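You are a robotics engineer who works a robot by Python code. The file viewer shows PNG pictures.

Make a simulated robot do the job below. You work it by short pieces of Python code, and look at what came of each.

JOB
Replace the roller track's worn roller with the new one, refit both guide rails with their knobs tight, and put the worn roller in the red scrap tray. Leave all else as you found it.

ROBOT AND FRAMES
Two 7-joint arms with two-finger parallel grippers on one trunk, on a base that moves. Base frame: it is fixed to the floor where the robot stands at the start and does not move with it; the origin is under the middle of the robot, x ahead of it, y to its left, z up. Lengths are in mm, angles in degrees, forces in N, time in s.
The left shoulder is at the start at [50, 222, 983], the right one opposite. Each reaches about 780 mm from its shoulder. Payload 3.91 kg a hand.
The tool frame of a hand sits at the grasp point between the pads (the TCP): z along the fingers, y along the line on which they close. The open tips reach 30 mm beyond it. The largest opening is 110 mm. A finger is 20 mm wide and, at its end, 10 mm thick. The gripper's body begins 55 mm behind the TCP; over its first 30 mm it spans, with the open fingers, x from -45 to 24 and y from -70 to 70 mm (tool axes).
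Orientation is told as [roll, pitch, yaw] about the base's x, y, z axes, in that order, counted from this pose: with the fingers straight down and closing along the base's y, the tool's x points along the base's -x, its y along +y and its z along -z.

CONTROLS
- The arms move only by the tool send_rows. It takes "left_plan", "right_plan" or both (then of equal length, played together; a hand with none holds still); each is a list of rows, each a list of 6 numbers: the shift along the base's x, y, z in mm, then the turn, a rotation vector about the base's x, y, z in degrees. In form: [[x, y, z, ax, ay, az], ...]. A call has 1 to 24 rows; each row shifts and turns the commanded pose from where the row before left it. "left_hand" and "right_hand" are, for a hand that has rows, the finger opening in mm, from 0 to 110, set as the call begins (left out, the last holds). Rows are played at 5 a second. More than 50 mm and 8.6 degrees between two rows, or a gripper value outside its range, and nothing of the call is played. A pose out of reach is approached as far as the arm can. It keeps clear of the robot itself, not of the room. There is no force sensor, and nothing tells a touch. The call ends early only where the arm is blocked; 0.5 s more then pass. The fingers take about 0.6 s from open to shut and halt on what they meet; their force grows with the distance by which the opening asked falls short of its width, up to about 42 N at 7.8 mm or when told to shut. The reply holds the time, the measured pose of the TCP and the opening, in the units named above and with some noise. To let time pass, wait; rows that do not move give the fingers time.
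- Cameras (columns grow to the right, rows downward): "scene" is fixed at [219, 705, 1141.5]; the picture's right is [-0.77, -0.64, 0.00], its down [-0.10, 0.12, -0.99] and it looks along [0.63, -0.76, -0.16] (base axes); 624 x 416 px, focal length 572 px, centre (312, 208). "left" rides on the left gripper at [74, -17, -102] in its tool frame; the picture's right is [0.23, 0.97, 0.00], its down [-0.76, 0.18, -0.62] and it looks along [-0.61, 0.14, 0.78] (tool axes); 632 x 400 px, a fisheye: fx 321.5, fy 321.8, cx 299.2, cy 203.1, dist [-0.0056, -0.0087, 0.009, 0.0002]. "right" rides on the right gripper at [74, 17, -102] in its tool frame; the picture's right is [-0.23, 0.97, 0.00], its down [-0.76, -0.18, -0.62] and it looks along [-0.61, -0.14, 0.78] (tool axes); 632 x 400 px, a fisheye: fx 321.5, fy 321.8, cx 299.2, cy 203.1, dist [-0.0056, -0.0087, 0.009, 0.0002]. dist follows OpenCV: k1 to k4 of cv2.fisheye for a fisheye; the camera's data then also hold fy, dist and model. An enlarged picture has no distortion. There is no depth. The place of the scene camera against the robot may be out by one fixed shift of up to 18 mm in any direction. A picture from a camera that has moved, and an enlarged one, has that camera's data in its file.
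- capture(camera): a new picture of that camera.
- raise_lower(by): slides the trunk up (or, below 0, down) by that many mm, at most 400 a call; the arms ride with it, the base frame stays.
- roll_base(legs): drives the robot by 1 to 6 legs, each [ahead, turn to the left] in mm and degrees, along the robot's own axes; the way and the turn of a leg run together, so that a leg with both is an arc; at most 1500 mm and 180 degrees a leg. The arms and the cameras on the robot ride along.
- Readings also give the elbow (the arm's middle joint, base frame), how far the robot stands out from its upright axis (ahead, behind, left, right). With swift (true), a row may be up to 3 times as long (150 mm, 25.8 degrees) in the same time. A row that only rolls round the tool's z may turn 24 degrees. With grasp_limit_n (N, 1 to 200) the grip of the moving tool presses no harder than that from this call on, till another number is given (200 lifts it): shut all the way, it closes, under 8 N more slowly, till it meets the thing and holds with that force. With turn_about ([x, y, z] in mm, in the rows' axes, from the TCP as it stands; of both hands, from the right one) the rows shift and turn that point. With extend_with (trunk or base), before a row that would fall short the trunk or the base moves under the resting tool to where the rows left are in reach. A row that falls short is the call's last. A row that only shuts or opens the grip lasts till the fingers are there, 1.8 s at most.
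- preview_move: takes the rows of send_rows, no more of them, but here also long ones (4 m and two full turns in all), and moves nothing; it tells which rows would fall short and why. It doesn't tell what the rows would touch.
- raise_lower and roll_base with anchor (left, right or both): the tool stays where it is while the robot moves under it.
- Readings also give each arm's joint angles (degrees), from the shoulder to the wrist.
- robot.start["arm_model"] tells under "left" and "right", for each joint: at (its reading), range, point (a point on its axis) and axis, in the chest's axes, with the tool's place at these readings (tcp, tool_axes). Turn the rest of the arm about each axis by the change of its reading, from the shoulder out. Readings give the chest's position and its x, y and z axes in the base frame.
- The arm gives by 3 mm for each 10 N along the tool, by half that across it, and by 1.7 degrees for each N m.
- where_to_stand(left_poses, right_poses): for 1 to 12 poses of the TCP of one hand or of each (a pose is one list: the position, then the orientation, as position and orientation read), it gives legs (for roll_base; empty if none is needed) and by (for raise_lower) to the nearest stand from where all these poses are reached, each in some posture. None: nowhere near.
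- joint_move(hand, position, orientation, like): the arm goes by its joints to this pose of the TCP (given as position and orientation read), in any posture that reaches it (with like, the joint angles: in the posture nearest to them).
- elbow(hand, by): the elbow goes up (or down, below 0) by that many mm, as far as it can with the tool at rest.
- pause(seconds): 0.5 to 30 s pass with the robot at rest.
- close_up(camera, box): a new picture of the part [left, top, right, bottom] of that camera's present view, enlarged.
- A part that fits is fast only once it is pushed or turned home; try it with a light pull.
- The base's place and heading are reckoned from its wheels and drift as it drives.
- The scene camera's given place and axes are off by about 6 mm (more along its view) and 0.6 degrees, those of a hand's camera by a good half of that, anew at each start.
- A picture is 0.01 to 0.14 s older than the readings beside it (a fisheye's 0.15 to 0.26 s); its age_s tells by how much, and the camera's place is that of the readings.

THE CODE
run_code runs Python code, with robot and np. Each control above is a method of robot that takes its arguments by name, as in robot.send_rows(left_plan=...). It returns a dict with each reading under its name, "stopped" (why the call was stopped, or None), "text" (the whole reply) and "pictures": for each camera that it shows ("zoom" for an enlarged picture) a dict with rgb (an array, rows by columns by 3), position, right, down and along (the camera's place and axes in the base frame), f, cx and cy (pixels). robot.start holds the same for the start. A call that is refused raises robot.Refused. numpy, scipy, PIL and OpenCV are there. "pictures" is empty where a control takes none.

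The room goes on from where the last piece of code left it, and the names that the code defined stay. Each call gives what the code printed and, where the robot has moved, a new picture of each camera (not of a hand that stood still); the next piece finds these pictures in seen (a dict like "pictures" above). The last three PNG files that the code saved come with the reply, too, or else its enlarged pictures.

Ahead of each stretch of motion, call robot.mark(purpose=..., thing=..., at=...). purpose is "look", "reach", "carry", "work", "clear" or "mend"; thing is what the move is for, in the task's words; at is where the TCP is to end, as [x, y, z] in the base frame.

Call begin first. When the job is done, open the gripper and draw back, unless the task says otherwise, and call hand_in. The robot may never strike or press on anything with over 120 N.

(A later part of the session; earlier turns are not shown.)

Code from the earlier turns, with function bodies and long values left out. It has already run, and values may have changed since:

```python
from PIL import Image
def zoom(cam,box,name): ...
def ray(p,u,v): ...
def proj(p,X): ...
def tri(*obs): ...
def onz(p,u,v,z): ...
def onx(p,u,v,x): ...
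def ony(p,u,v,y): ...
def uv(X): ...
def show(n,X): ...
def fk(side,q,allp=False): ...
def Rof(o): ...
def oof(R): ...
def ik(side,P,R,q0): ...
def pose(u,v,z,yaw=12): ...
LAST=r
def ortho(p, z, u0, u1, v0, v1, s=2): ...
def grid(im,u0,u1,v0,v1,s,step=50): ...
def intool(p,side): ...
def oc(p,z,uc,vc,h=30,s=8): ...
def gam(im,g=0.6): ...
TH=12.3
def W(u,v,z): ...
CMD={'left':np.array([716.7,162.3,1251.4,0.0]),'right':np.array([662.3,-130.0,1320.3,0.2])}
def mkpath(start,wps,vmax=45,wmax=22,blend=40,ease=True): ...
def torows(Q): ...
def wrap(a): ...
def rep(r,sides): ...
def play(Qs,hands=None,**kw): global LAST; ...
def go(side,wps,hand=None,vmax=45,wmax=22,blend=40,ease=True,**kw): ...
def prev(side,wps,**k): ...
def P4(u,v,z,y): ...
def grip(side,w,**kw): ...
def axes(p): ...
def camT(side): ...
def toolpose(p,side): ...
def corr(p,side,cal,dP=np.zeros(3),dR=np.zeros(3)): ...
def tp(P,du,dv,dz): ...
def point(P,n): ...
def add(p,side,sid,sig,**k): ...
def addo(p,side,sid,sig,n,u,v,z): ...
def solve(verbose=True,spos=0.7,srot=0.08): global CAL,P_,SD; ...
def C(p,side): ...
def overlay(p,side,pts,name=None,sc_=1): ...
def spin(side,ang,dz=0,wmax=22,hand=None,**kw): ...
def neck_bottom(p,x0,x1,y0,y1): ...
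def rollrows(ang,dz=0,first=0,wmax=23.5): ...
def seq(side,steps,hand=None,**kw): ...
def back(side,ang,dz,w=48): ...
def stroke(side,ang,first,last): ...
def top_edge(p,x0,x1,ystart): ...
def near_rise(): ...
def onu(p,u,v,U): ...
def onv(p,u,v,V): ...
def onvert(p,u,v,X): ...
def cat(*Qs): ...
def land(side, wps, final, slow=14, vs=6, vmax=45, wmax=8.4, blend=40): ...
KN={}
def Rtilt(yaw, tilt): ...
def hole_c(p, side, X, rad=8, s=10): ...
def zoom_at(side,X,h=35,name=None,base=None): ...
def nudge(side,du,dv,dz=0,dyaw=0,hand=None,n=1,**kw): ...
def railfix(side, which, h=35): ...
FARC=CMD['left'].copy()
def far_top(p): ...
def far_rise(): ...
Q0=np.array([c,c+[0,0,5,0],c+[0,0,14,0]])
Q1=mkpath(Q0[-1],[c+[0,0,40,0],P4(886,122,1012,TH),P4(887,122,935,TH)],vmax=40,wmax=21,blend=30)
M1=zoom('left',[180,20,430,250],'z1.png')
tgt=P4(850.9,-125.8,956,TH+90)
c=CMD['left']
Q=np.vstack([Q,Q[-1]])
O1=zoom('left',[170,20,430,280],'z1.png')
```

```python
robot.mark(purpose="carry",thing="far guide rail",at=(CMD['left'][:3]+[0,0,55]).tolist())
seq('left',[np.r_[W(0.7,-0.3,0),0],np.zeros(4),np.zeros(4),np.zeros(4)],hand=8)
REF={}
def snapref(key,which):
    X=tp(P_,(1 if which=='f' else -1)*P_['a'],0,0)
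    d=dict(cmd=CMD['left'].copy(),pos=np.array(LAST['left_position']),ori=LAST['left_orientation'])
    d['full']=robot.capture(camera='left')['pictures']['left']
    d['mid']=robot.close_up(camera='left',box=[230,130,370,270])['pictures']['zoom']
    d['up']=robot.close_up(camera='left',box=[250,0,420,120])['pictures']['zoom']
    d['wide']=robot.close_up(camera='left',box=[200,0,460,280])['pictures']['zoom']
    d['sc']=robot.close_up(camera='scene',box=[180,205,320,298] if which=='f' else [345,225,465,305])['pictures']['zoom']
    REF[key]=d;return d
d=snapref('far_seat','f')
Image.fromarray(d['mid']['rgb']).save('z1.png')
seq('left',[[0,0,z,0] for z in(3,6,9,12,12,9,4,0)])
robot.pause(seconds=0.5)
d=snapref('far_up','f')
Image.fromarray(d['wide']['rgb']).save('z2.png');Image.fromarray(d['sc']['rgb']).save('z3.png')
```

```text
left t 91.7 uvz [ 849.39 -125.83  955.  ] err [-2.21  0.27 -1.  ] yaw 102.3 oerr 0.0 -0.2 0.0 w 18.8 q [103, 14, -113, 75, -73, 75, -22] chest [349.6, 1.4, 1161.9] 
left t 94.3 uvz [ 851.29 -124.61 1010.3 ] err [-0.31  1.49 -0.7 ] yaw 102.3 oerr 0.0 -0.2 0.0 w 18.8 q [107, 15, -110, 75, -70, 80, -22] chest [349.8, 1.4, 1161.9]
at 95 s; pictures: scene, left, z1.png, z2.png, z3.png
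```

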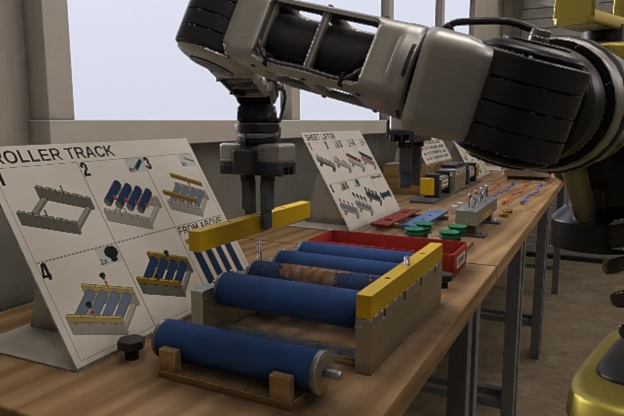

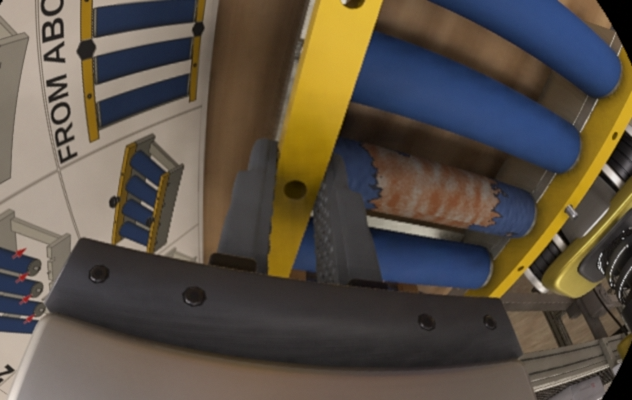

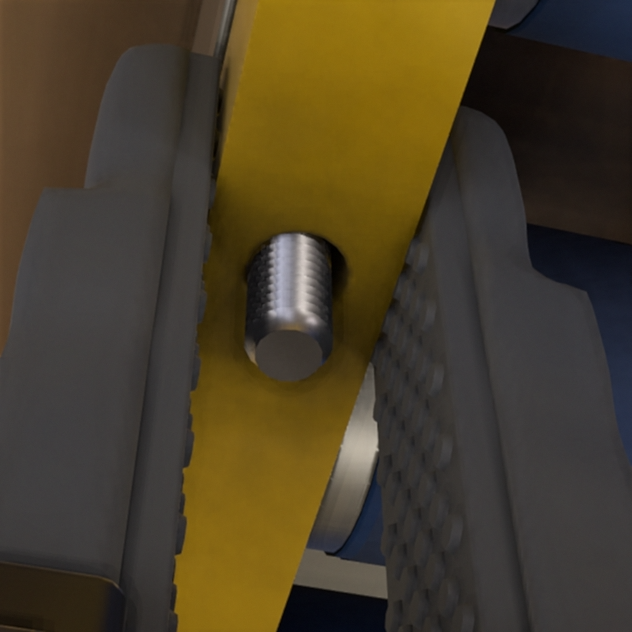

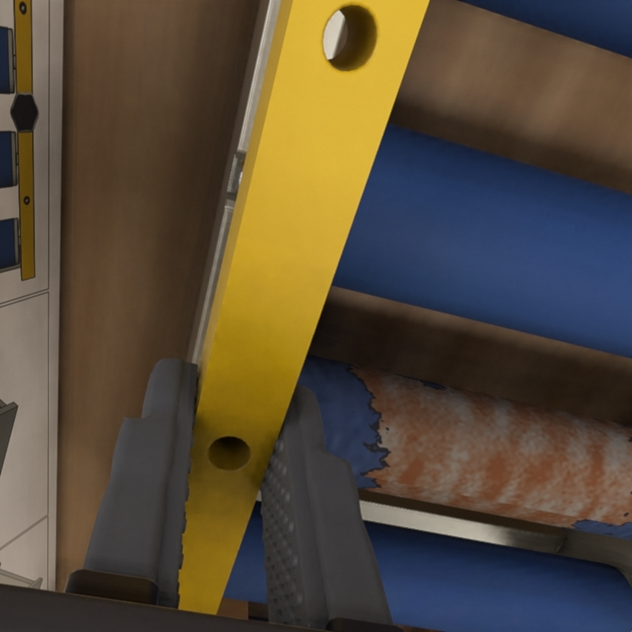

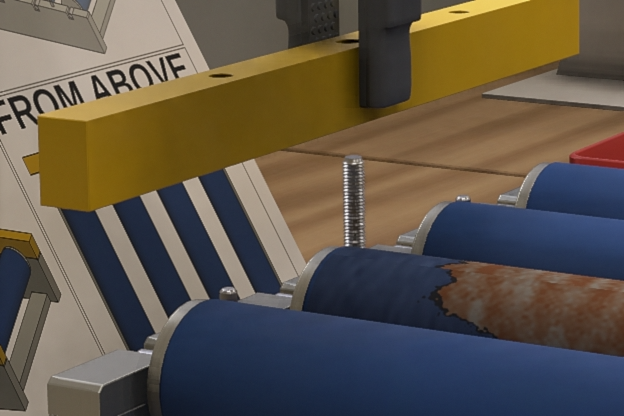

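```python
RP={'far':P4(735,236,885.8,TH)}
robot.mark(purpose="carry",thing="far guide rail",at=RP['far'][:3].tolist())
Q=land('left',[P4(735,236,1008,TH)],RP['far'],slow=12,vs=4,vmax=40,blend=45)
print(len(Q)-1,robot.preview_move(left_plan=torows(Q))['text'])
play({'left':Q})
robot.pause(seconds=0.5)
d=snapref('far_park','f')
Image.fromarray(d['wide']['rgb']).save('z1.png')
p=zoom('scene',[0,290,190,416],'z2.png')
```

```text
18 every row is in reach
left t 99.4 uvz [738.68 239.03 909.2 ] err [ 3.68  3.03 23.4 ] yaw 12.3 oerr -0.1 -0.1 -0.1 w 7.2 q [104, 90, -117, 120, -97, 78, -136] chest [349.6, 1.0, 1162.0] STOP stopped in row 18 (left hand): the arm was blocked; the commanded pose is now the measured one
clock: 99.4
left_position: [670.8, 390.9, 909.2]
left_orientation: [-0.1, -0.1, 12.2]
left_width: 7.2
left_joint angles: [103.7, 89.6, -117.0, 120.5, -96.8, 78.4, -136.4]
left_elbow: [417.9, 522.7, 1156.6]
right_position: [761.2, -246.3, 1056.2]
right_orientation: [0.1, 0.1, 12.0]
right_width: 45.8
right_joint angles: [115.1, 56.5, -105.2, 109.0, -75.0, 91.3, -141.2]
right_elbow: [562.7, -458.6, 1233.1]
left joints allow a turn about the tool's z of: [30.0, -300.0]
trunk travel left (down, up): [-404.0, 78.0]
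robot x, y, heading: [351.0, 5.7, -0.0]
stands out: [460.0, 293.0, 580.0, 527.0]
chest position: [349.6, 1.0, 1162.0]
chest axes: [[1.0, 0.0017, 0.0001], [-0.0017, 1.0, 0.0004], [-0.0001, -0.0004, 1.0]]
stopped in row 18 (left hand): the arm was blocked; the commanded pose is now the measured one
Traceback (most recent call last):
  File "code50", line 5, in <module>
    play({'left':Q})
    ~~~~^^^^^^^^^^^^
  File "code17", line 47, in play
    if r['stopped']:print(r['text']);raise RuntimeError('stopped')
                                     ^^^^^^^^^^^^^^^^^^^^^^^^^^^^^
RuntimeError: stopped
at 99 s; pictures: scene, left
```

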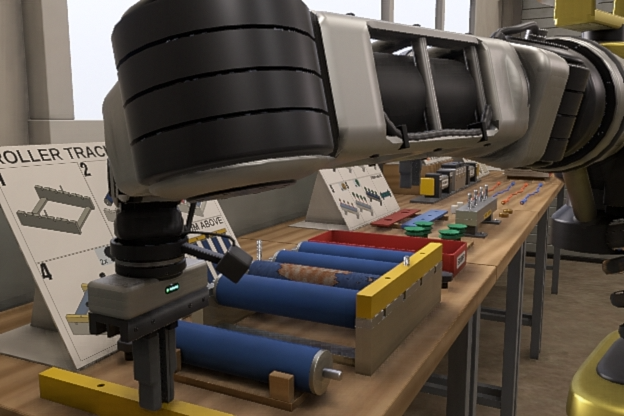

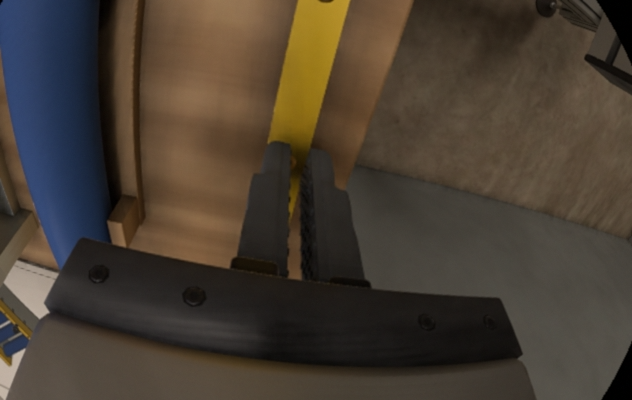

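```python
CMD['left']=np.r_[LAST['left_position'],12.3]
Q1_=zoom('scene',[20,300,260,416],'z1.png')
Q2_=zoom('left',[0,0,632,280],'z2.png')
Q3_=zoom('left',[200,0,420,280],'z3.png')
print(np.c_[np.array([uv(q[:3]) for q in Q]),Q[:,3]].round(0).tolist())
```

```text
[[852.0, -126.0, 1011.0, 102.0], [846.0, -110.0, 1011.0, 98.0], [836.0, -78.0, 1011.0, 90.0], [826.0, -46.0, 1010.0, 82.0], [815.0, -13.0, 1010.0, 74.0], [805.0, 19.0, 1010.0, 66.0], [795.0, 51.0, 1010.0, 58.0], [784.0, 83.0, 1009.0, 50.0], [774.0, 116.0, 1009.0, 42.0], [763.0, 148.0, 1009.0, 34.0], [753.0, 180.0, 1008.0, 26.0], [743.0, 212.0, 1005.0, 18.0], [735.0, 235.0, 978.0, 13.0], [735.0, 236.0, 940.0, 12.0], [735.0, 236.0, 911.0, 12.0], [735.0, 236.0, 898.0, 12.0], [735.0, 236.0, 894.0, 12.0], [735.0, 236.0, 890.0, 12.0], [735.0, 236.0, 886.0, 12.0]]
at 99 s; pictures: z1.png, z2.png, z3.png
```

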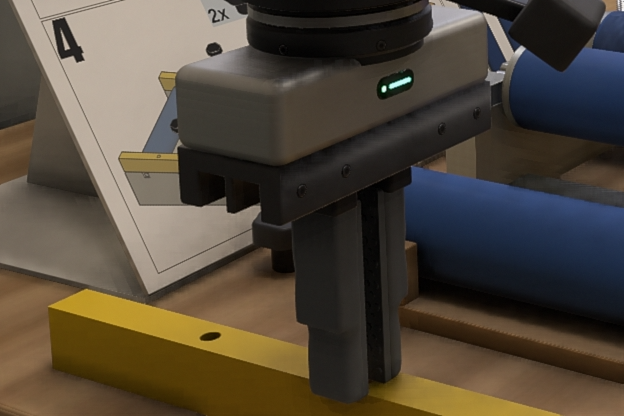

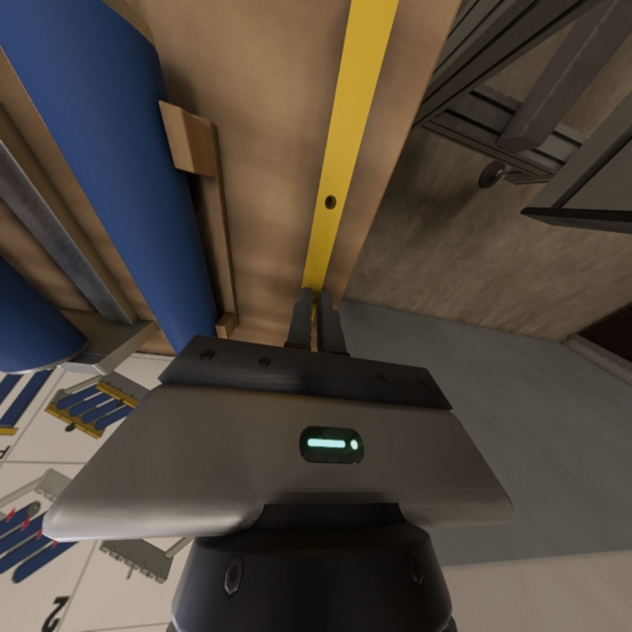

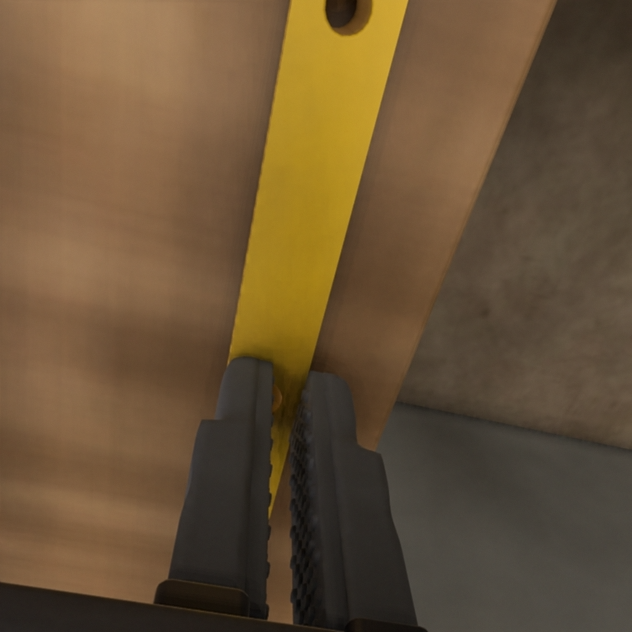

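```python
Image.fromarray(gam(np.hstack([REF['far_seat']['mid']['rgb'],REF['far_up']['mid']['rgb']]),.7)).save('z1.png')
Image.fromarray(gam(np.hstack([REF['far_seat']['up']['rgb'],REF['far_up']['up']['rgb']]),.7)).save('z2.png')
im=grid(ortho(C(Q2_,'left'),878,560,920,130,330,2.5),560,920,130,330,2.5,step=20)
im2=grid(ortho(C(Q3_,'left'),878,560,920,130,330,2.5),560,920,130,330,2.5,step=20)
Image.fromarray(np.hstack([im,im2])).save('z3.png')
q=C(Q1_,'scene')
for u_,v_ in((48,308),(86,290),(210,336)):print(uv(onz(q,u_,v_,878.1)))
print(uv(onz(q,52,370,850.1)))
print(uv(toolpose(Q3_,'left')[0]))
```

```text
[897.16 249.17 878.1 ]
[898.01 229.93 878.1 ]
[817.01 237.18 878.1 ]
[898.34 248.7  850.1 ]
[738.24 238.19 908.43]
at 99 s; pictures: z1.png, z2.png, z3.png
```

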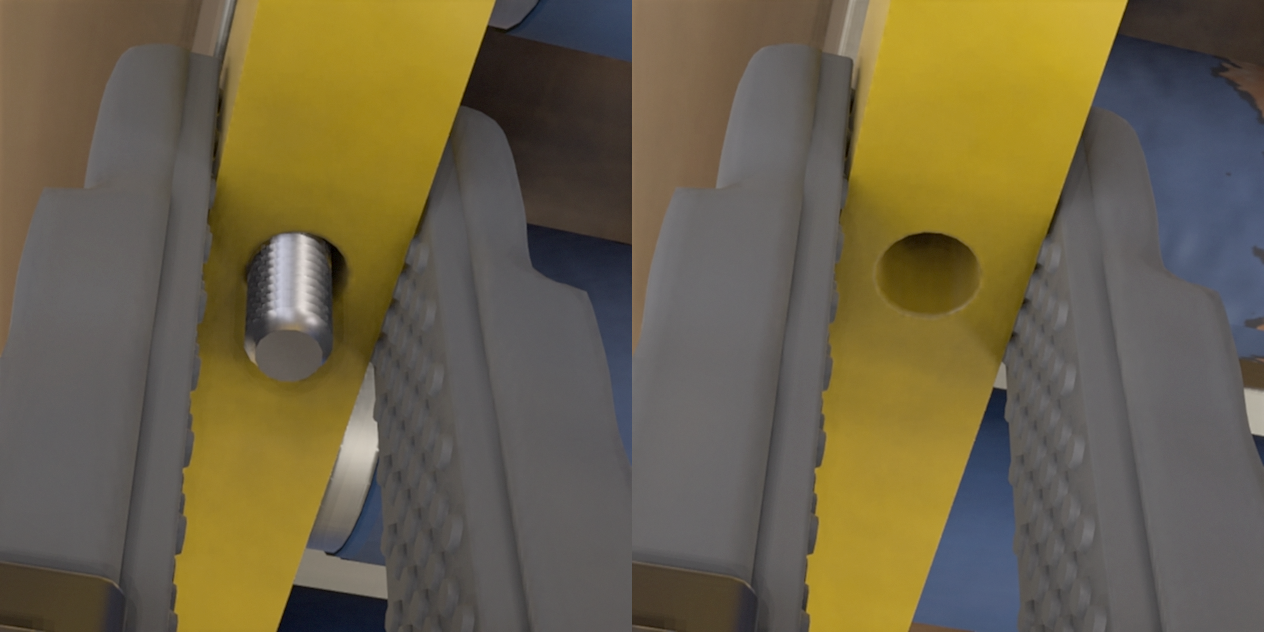

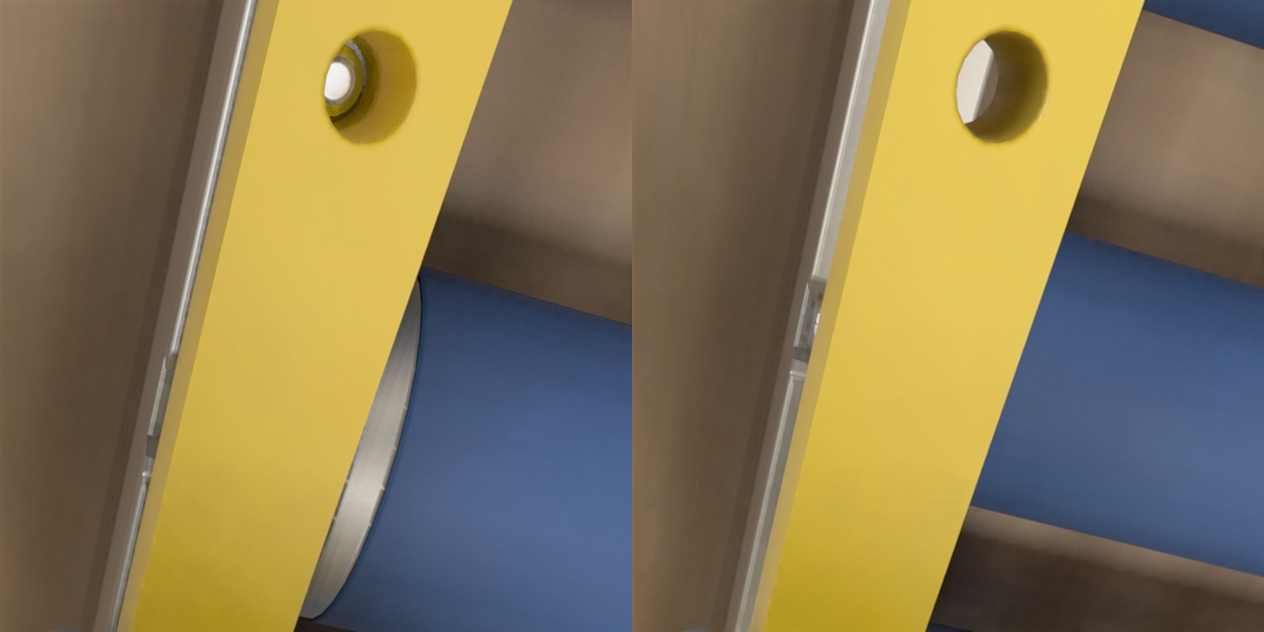

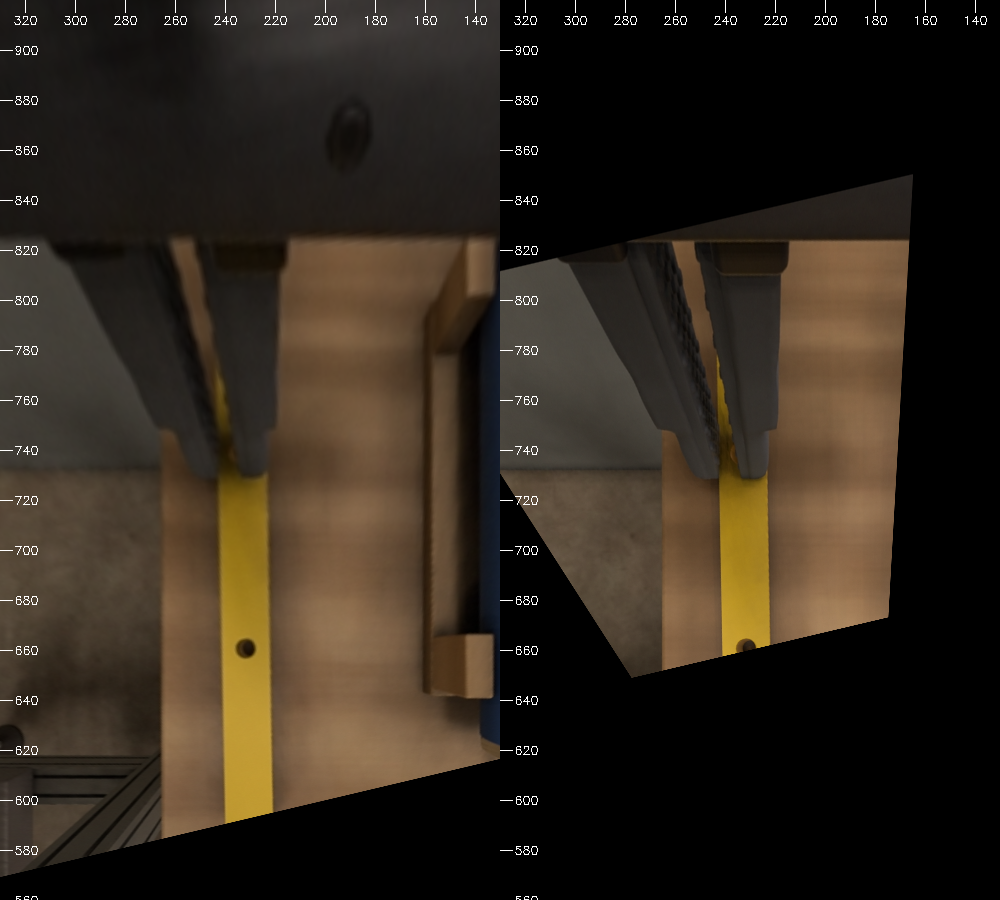

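```python
tgt=P4(605.8,-125.5,956,TH+90)
robot.mark(purpose="clear",thing="far guide rail",at=W(738,238,935).tolist())
c=CMD['left']
Qa=mkpath(c,[c+[0,0,22,0]],vmax=15,ease=False)
Qb=mkpath(Qa[-1],[P4(738,238,1015,TH),P4(605.8,-125.5,1025,TH+90),tgt+[0,0,16,0]],vmax=45,wmax=8.4,blend=35)
Qc=np.linspace(tgt+[0,0,16,0],tgt,3)
print(len(cat(Qa,Qb,Qc))-1,robot.preview_move(left_plan=torows(cat(Qa,Qb,Qc))[:24])['text'])
play({'left':Qa})
robot.mark(purpose="reach",thing="near guide rail",at=tgt[:3].tolist())
play({'left':cat(Qb,Qc)},{'left':42})
robot.pause(seconds=0.5)
O1=zoom('left',[170,20,430,280],'z1.png')
O2=zoom('scene',[0,290,190,416],'z2.png')
Image.fromarray(gam(oc(C(O1,'left'),948.1,605,-126,30,10),.8)).save('z3.png');print(uv(toolpose(O1,'left')[0]))
```

```text
19 every row is in reach
left t 100.3 uvz [737.34 239.93 932.3 ] err [-1.34  0.91  1.1 ] yaw 12.3 oerr -0.1 0.2 -0.1 w 7.2 q [106, 90, -114, 121, -94, 83, -137] chest [349.7, 1.4, 1162.3] 
left t 104.7 uvz [ 604.92 -125.65  954.2 ] err [-0.88 -0.15 -1.8 ] yaw 102.3 oerr 0.0 -0.3 -0.3 w 42.2 q [109, 12, -109, 124, -82, 68, 30] chest [347.9, 1.2, 1162.1] 
[ 604.44 -126.22  955.41]
at 105 s; pictures: scene, left, z1.png, z2.png, z3.png
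```

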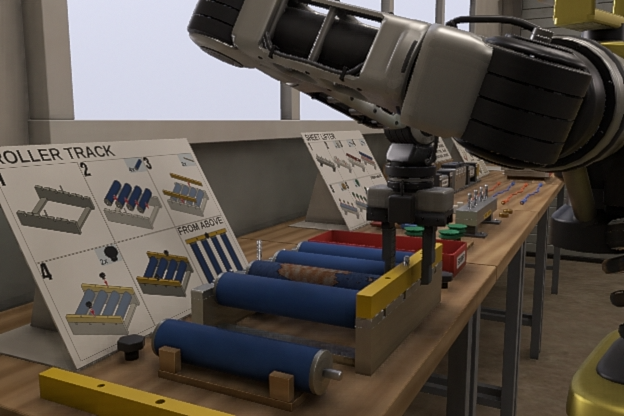

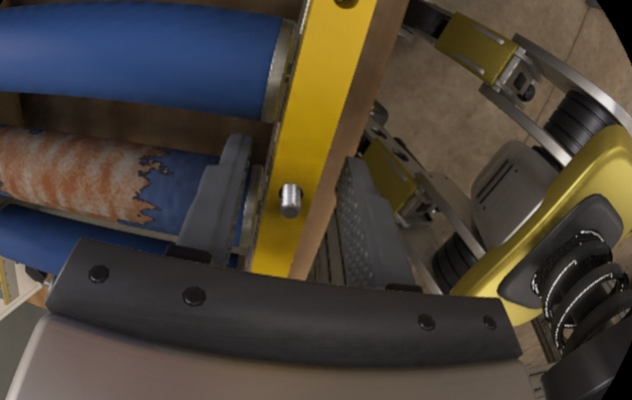

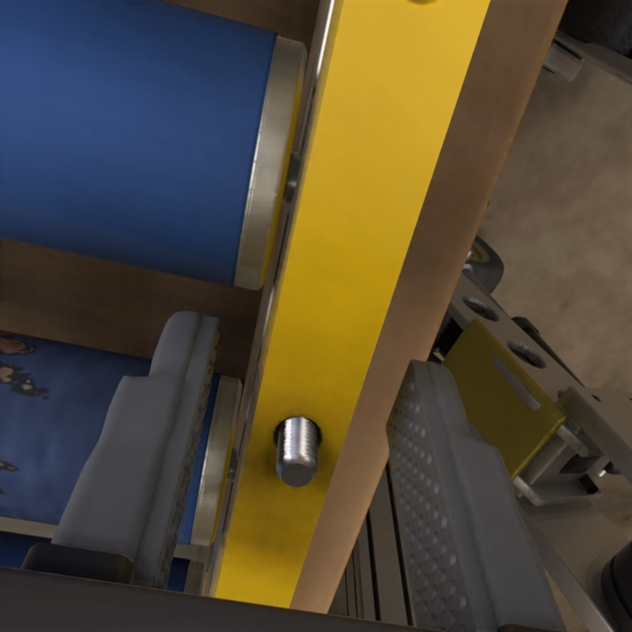

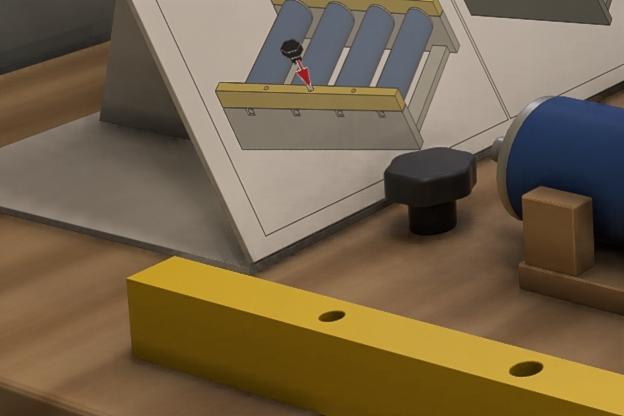

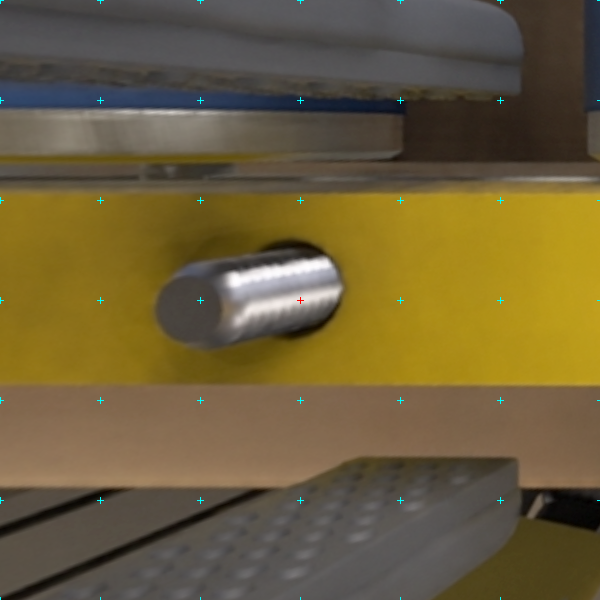

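```python
robot.mark(purpose="carry",thing="near guide rail",at=(CMD['left'][:3]+[0,0,55]).tolist())
seq('left',[np.r_[W(1.9,0.5,0),0],np.zeros(4),np.zeros(4),np.zeros(4)],hand=0)
d0=snapref('near_seat','n')
seq('left',[[0,0,z,0] for z in(3,6,9,12,12,9,4,0)])
robot.pause(seconds=0.5)
d=snapref('near_up','n')
Image.fromarray(gam(np.hstack([d0['mid']['rgb'],d['mid']['rgb']]),.7)).save('z1.png')
Image.fromarray(d['wide']['rgb']).save('z2.png');Image.fromarray(d['sc']['rgb']).save('z3.png')
```

```text
left t 106.1 uvz [ 607.73 -125.44  953.8 ] err [ 0.03 -0.44 -2.2 ] yaw 102.3 oerr 0.0 -0.2 -0.4 w 18.7 q [109, 12, -109, 124, -82, 68, 29] chest [347.8, 1.2, 1162.1] 
left t 107.9 uvz [ 609.72 -124.75 1010.  ] err [ 2.02  0.25 -1.  ] yaw 102.3 oerr 0.0 -0.3 -0.4 w 18.7 q [114, 15, -102, 123, -73, 74, 25] chest [347.9, 1.2, 1162.1]
at 108 s; pictures: scene, left, z1.png, z2.png, z3.png
```

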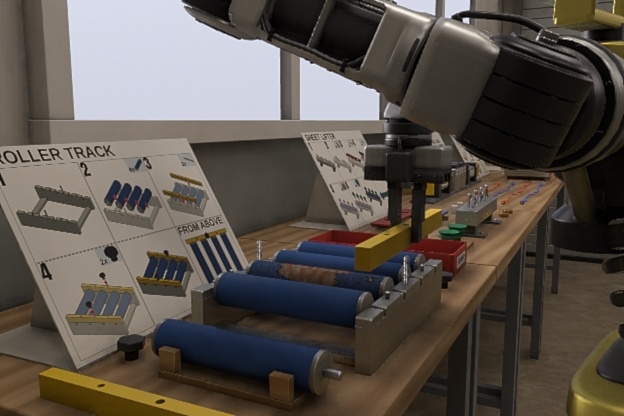

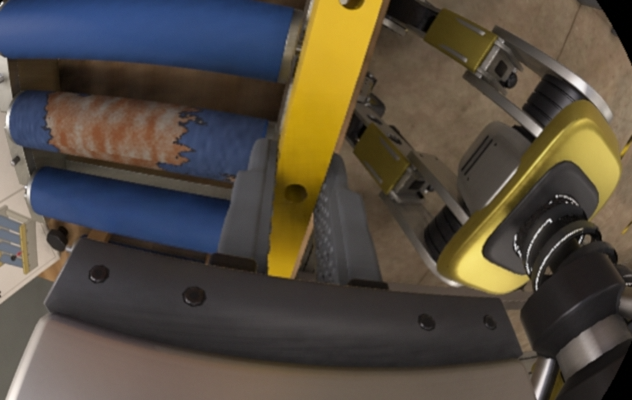

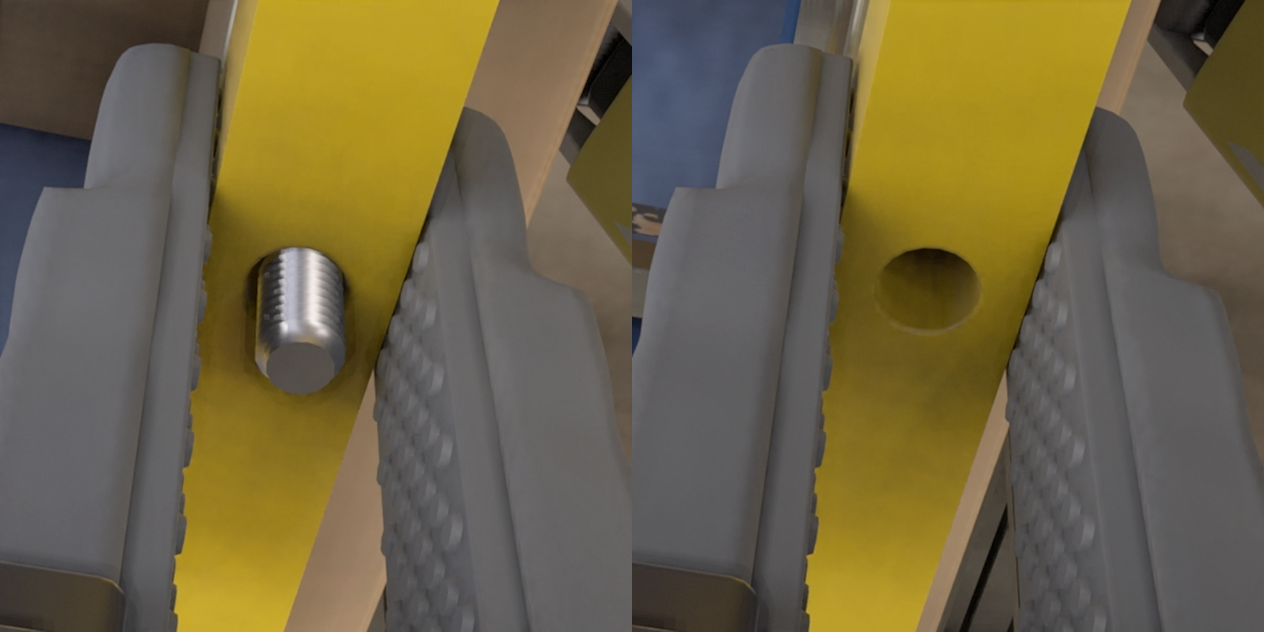

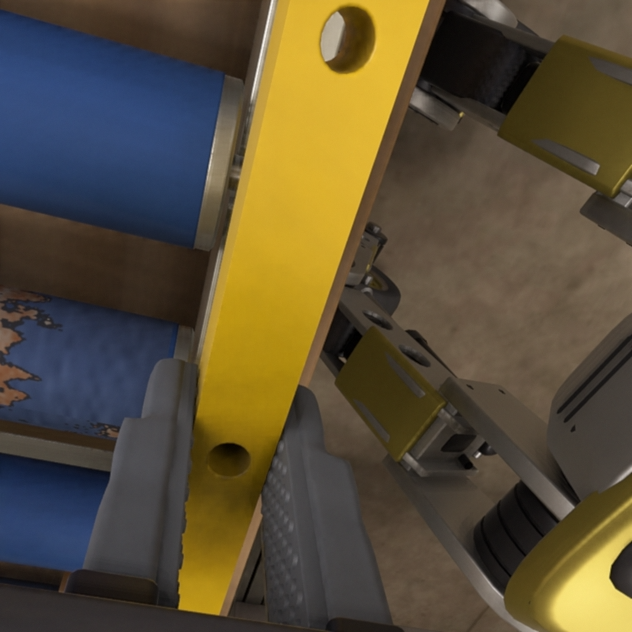

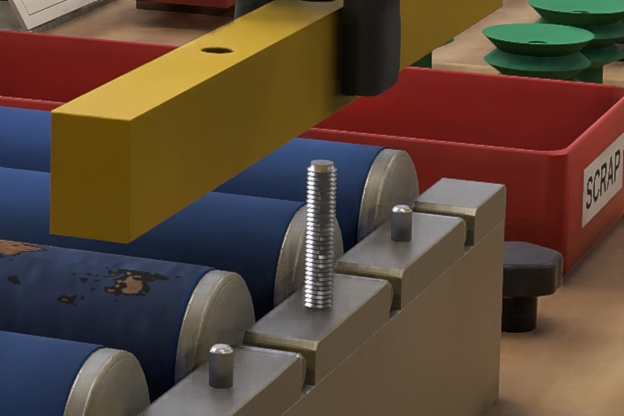

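```python
RP['near']=P4(735,186,885.6,TH)
robot.mark(purpose="carry",thing="near guide rail",at=RP['near'][:3].tolist())
Q=mkpath(CMD['left'],[P4(705,-10,1011,TH+52),P4(735,186,990,TH),P4(735,186,918,TH)],vmax=30,wmax=6,blend=50)
print(len(Q)-1,robot.preview_move(left_plan=torows(Q))['text'])
play({'left':Q})
robot.pause(seconds=0.5)
p=zoom('left',[0,0,632,280],'z1.png')
Image.fromarray(grid(ortho(C(p,'left'),878,560,920,90,290,2.5),560,920,90,290,2.5,step=20)).save('z3.png')
p=zoom('scene',[0,290,260,416],'z2.png')
```

```text
19 every row is in reach
left t 112.6 uvz [734.32 188.08 917.3 ] err [-0.68  2.08 -0.7 ] yaw 12.3 oerr -0.1 -0.2 -0.1 w 18.7 q [98, 82, -111, 125, -97, 78, -125] chest [349.0, 1.8, 1164.6]
at 113 s; pictures: scene, left, z1.png, z3.png, z2.png
```

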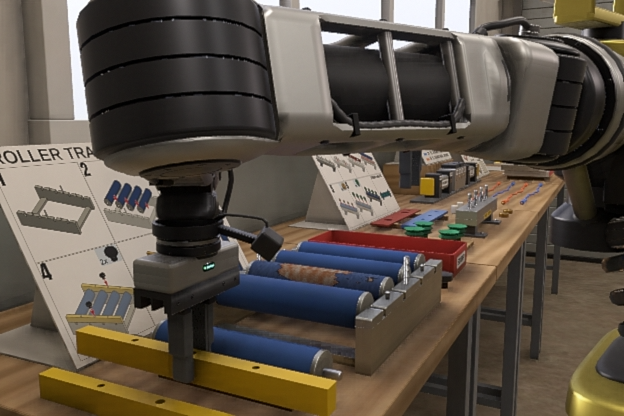

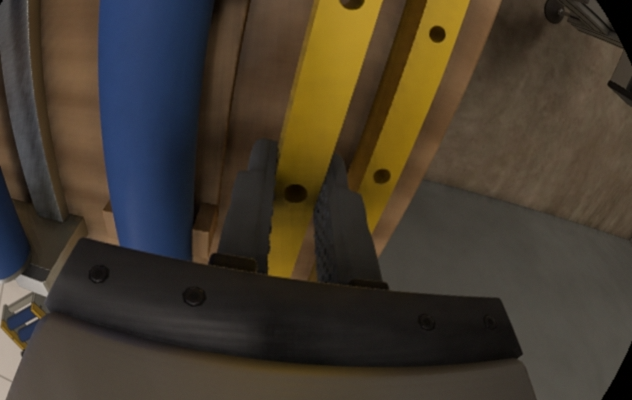

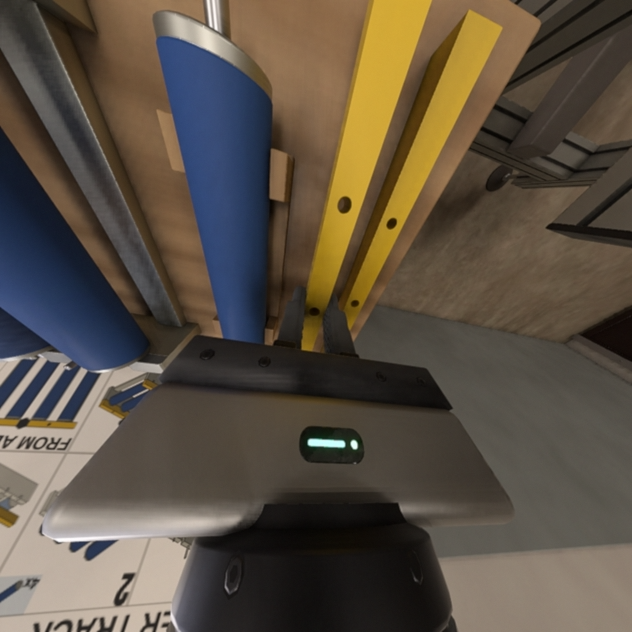

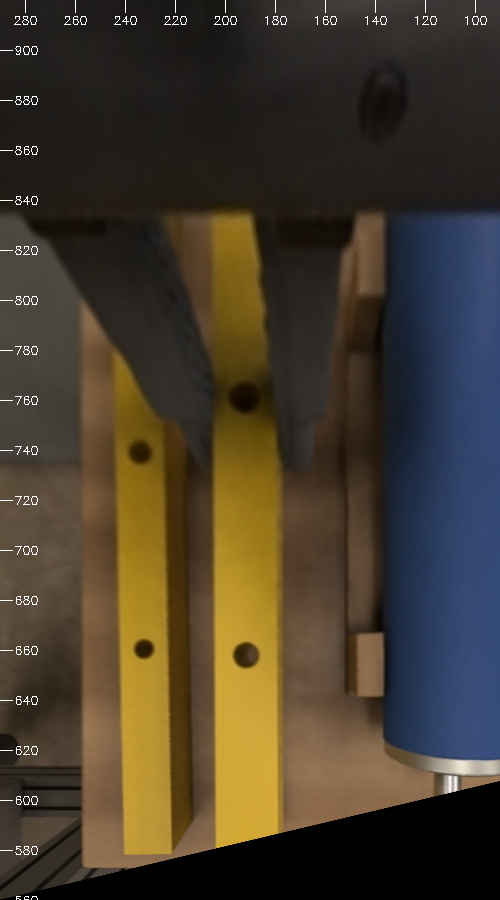

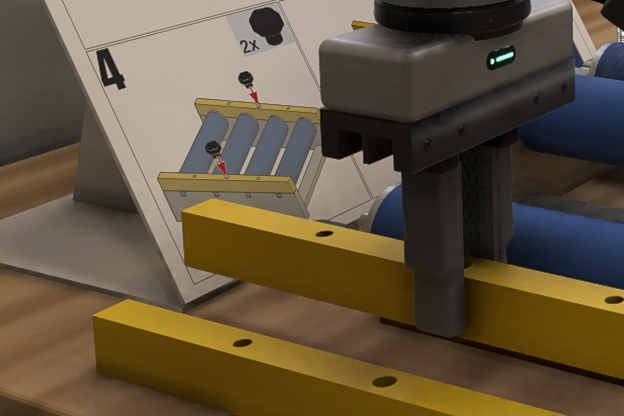

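```python
RP['near']=P4(735,185,884.6,TH)
play({'left':land('left',[],RP['near'],slow=9,vs=3,vmax=14)})
robot.pause(seconds=0.5)
a=zoom('left',[230,130,370,270],'z1.png');s1=zoom('scene',[60,330,240,416],'z2.png')
robot.mark(purpose="clear",thing="near guide rail",at=RP['near'][:3].tolist())
seq('left',[np.zeros(4)]*3,hand=32)
b=zoom('left',[230,130,370,270],'z1.png');s2=zoom('scene',[60,330,240,416],'z2.png')
Image.fromarray(gam(np.hstack([a['rgb'],b['rgb']]),.7)).save('z1.png')
Image.fromarray(np.vstack([s1['rgb'],s2['rgb']])).save('z2.png')
```

```text
left t 114.5 uvz [735.95 184.76 883.9 ] err [ 0.95 -0.24 -0.7 ] yaw 12.3 oerr -0.1 -0.3 0.0 w 18.7 q [100, 80, -120, 123, -100, 72, -124] chest [348.7, 0.6, 1163.5] 
left t 116.0 uvz [734.93 184.78 883.5 ] err [-0.07 -0.22 -1.1 ] yaw 12.3 oerr -0.1 -0.3 0.0 w 33.2 q [100, 80, -120, 123, -100, 72, -124] chest [348.7, 0.6, 1163.4]
at 116 s; pictures: scene, left, z1.png, z2.png
```

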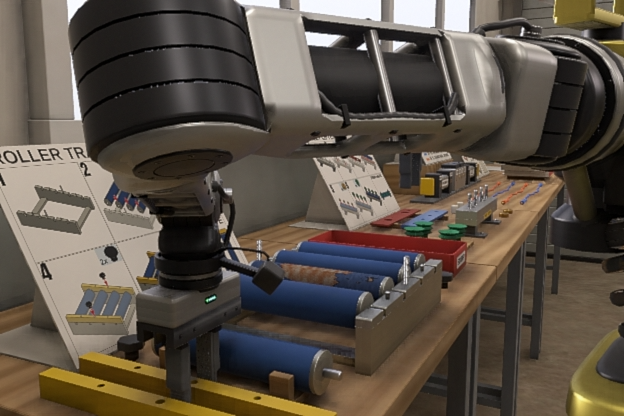

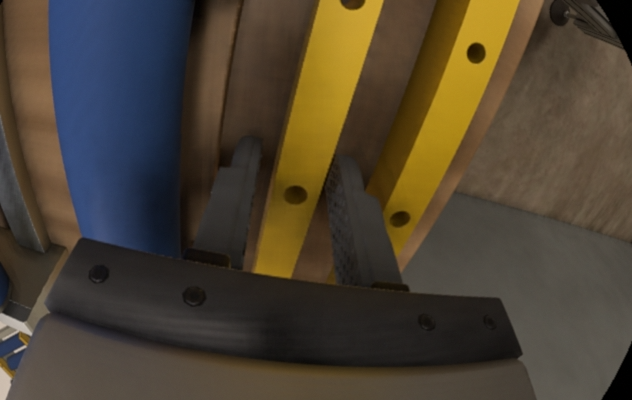

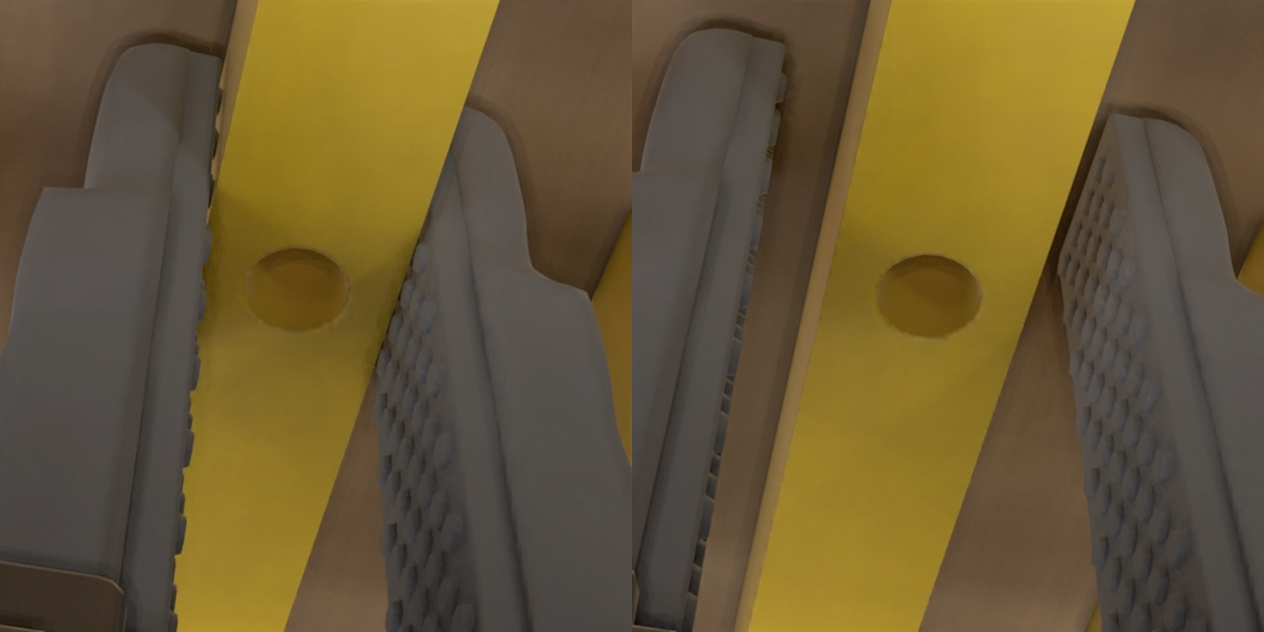

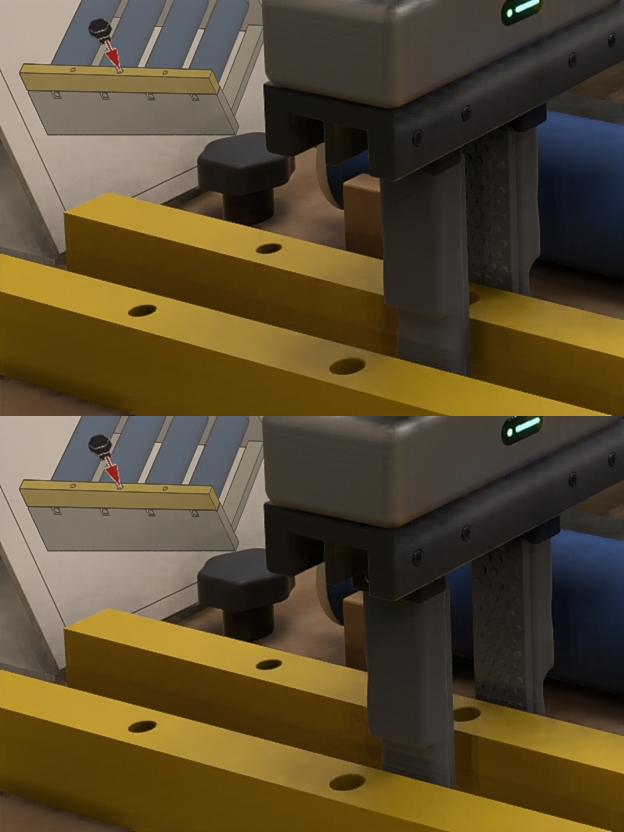

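```python
tl=P4(729,115.8,898,TH);tr=P4(728,-86.4,930,TH)
robot.mark(purpose="reach",thing="worn roller and new roller",at=tr[:3].tolist())
cl=CMD['left'];cr=CMD['right']
Ql0=np.array([cl+[0,0,z,0] for z in(0,8,24,44,62)])
Qr_all=land('right',[P4(728,-86.4,1030,TH)],tr,slow=20,vs=10,vmax=40,blend=60)
Ql1=mkpath(Ql0[-1],[P4(730,140,962,TH),P4(729,115.8,950,TH),tl+[0,0,20,0]],vmax=22,blend=15)
Ql1=cat(Ql1,np.linspace(tl+[0,0,20,0],tl,3))
print(len(Qr_all)-1,len(Ql1)-1)
print(robot.preview_move(right_plan=torows(Qr_all))['text'])
play({'left':Ql0,'right':Qr_all[:5]},{'right':64})
play({'left':Ql1,'right':Qr_all[4:]},{'left':66})
robot.pause(seconds=0.5)
R1=zoom('right',[0,0,632,280],'z1.png')
L1=zoom('left',[0,0,632,280],'z2.png')
R2=robot.close_up(camera='right',box=[170,0,450,280])['pictures']['zoom']
L2=robot.close_up(camera='left',box=[170,0,450,280])['pictures']['zoom']
a=grid(ortho(C(R2,'right'),913,600,860,-150,-20,3),600,860,-150,-20,3,step=10)
b=grid(ortho(C(L2,'left'),883,600,860,50,180,3),600,860,50,180,3,step=10)
Image.fromarray(gam(np.hstack([b,a]),.75)).save('z3.png');print(uv(toolpose(R1,'right')[0]),uv(toolpose(L1,'left')[0]))
```

```text
13 9
every row is in reach
left t 117.8 uvz [735.11 182.28 945.8 ] err [ 0.11 -2.72 -0.8 ] yaw 12.3 oerr -0.1 -0.3 0.0 w 33.2 q [106, 82, -113, 126, -92, 83, -125] chest [347.6, 1.8, 1161.4] 
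right t 117.8 uvz [ 705.38 -265.77 1041.4 ] err [-1.26 -3.05 -5.47] yaw 12.3 oerr 0.1 0.1 -0.2 w 63.8 q [112, 35, -102, 109, -73, 85, -121] chest [347.6, 1.8, 1161.4] 
left t 120.1 uvz [725.68 114.64 895.3 ] err [-3.32 -1.16 -2.7 ] yaw 12.3 oerr -0.1 -0.3 0.0 w 65.5 q [99, 68, -118, 127, -99, 73, -108] chest [347.6, 1.8, 1161.8] 
right t 120.1 uvz [729.93 -89.76 924.3 ] err [ 1.93 -3.36 -5.7 ] yaw 12.3 oerr 0.1 0.2 -0.3 w 63.8 q [99, 0, -109, 89, -80, 72, -106] chest [347.6, 1.8, 1161.8] 
[730.21 -89.59 923.26] [727.07 115.99 896.75]
at 121 s; pictures: scene, right, left, z1.png, z2.png, z3.png
```

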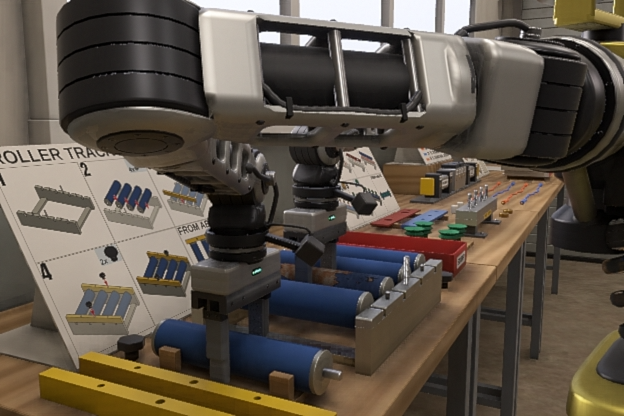

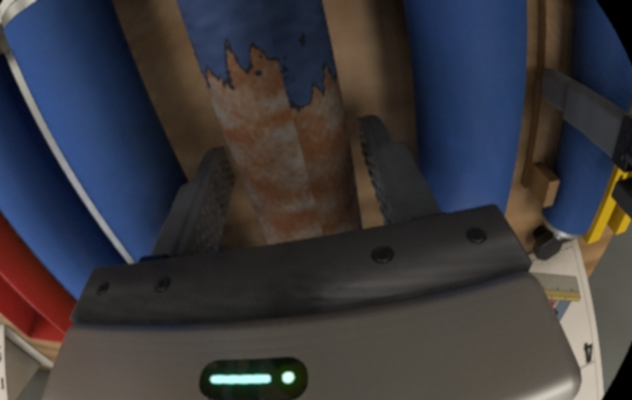

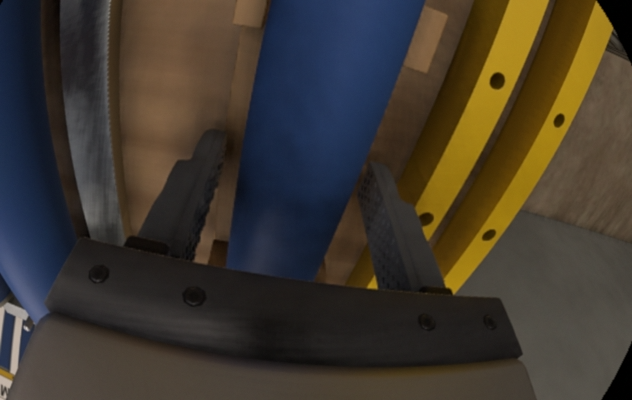

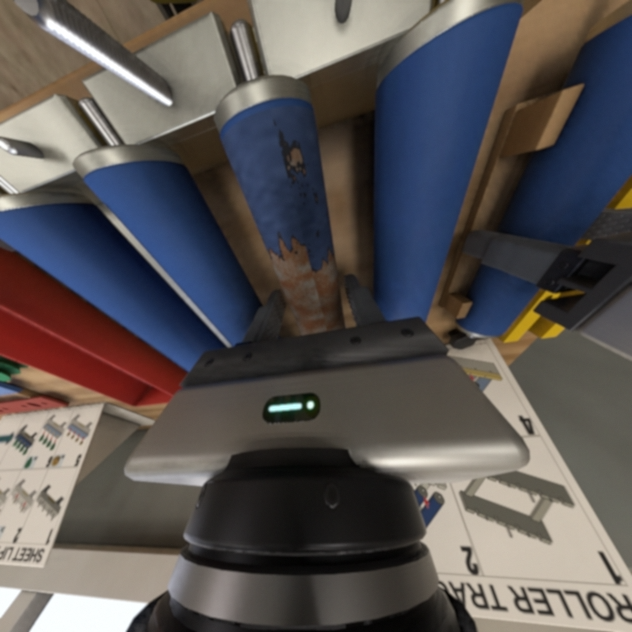

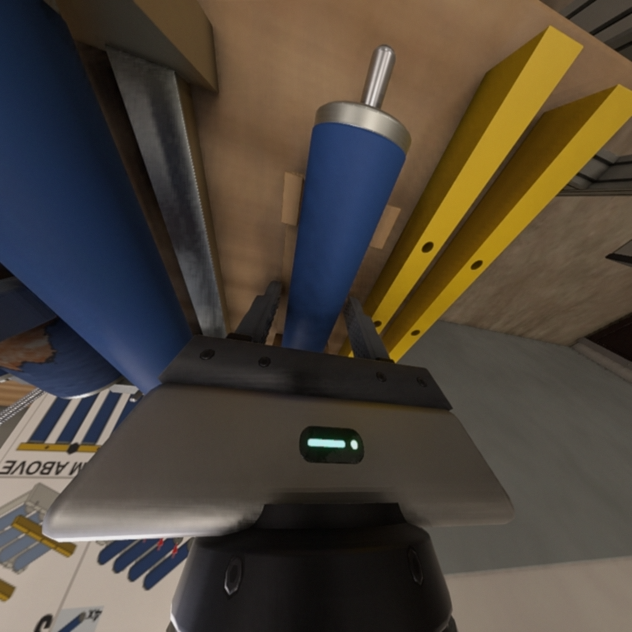

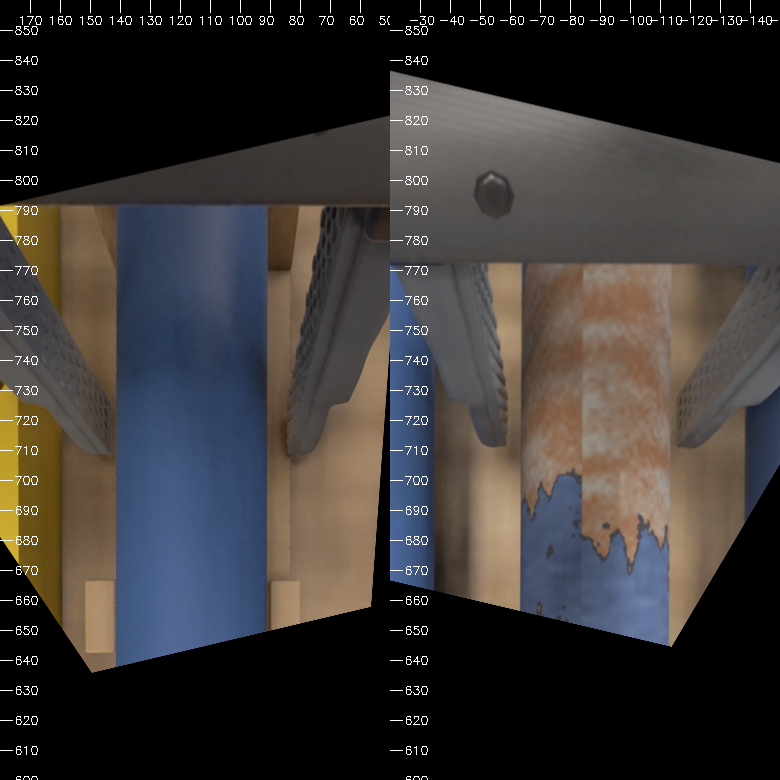

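```python
CMD['right']=np.r_[W(730.0,-89.7,923.8),12.0]
CMD['left'][:3]+=W(-1.5,-0.5,-1.5)
robot.mark(purpose="reach",thing="worn roller and new roller",at=W(728,-88,927).tolist())
def nud(side,du,dv,dz,dyaw=0,n=4):
    t=CMD[side]+np.r_[W(du,dv,dz),dyaw];return np.array([CMD[side]]+[t]*n)
play({'left':nud('left',2.5,0,1.0),'right':nud('right',-1.7,1.6,3,0.2)},{'left':0,'right':0})
robot.pause(seconds=0.5)
R3=zoom('right',[0,0,632,280],'z1.png')
L3=zoom('left',[0,0,632,280],'z2.png')
S3=zoom('scene',[140,310,360,416],'z3.png')
print(uv(toolpose(R3,'right')[0]),uv(toolpose(L3,'left')[0]))
```

```text
left t 122.1 uvz [728.41 114.97 897.1 ] err [-1.59 -0.33 -0.4 ] yaw 12.3 oerr -0.2 -0.2 0.0 w 46.9 q [100, 68, -117, 126, -98, 73, -109] chest [347.8, 1.8, 1161.7] 
right t 122.1 uvz [728.3  -86.94 927.5 ] err [-0.    1.16  0.7 ] yaw 12.2 oerr 0.0 0.1 -0.2 w 47.2 q [99, 0, -108, 90, -80, 72, -106] chest [347.8, 1.8, 1161.7] 
[727.55 -86.72 926.65] [729.16 116.04 898.17]
at 123 s; pictures: scene, right, left, z1.png, z2.png, z3.png
```

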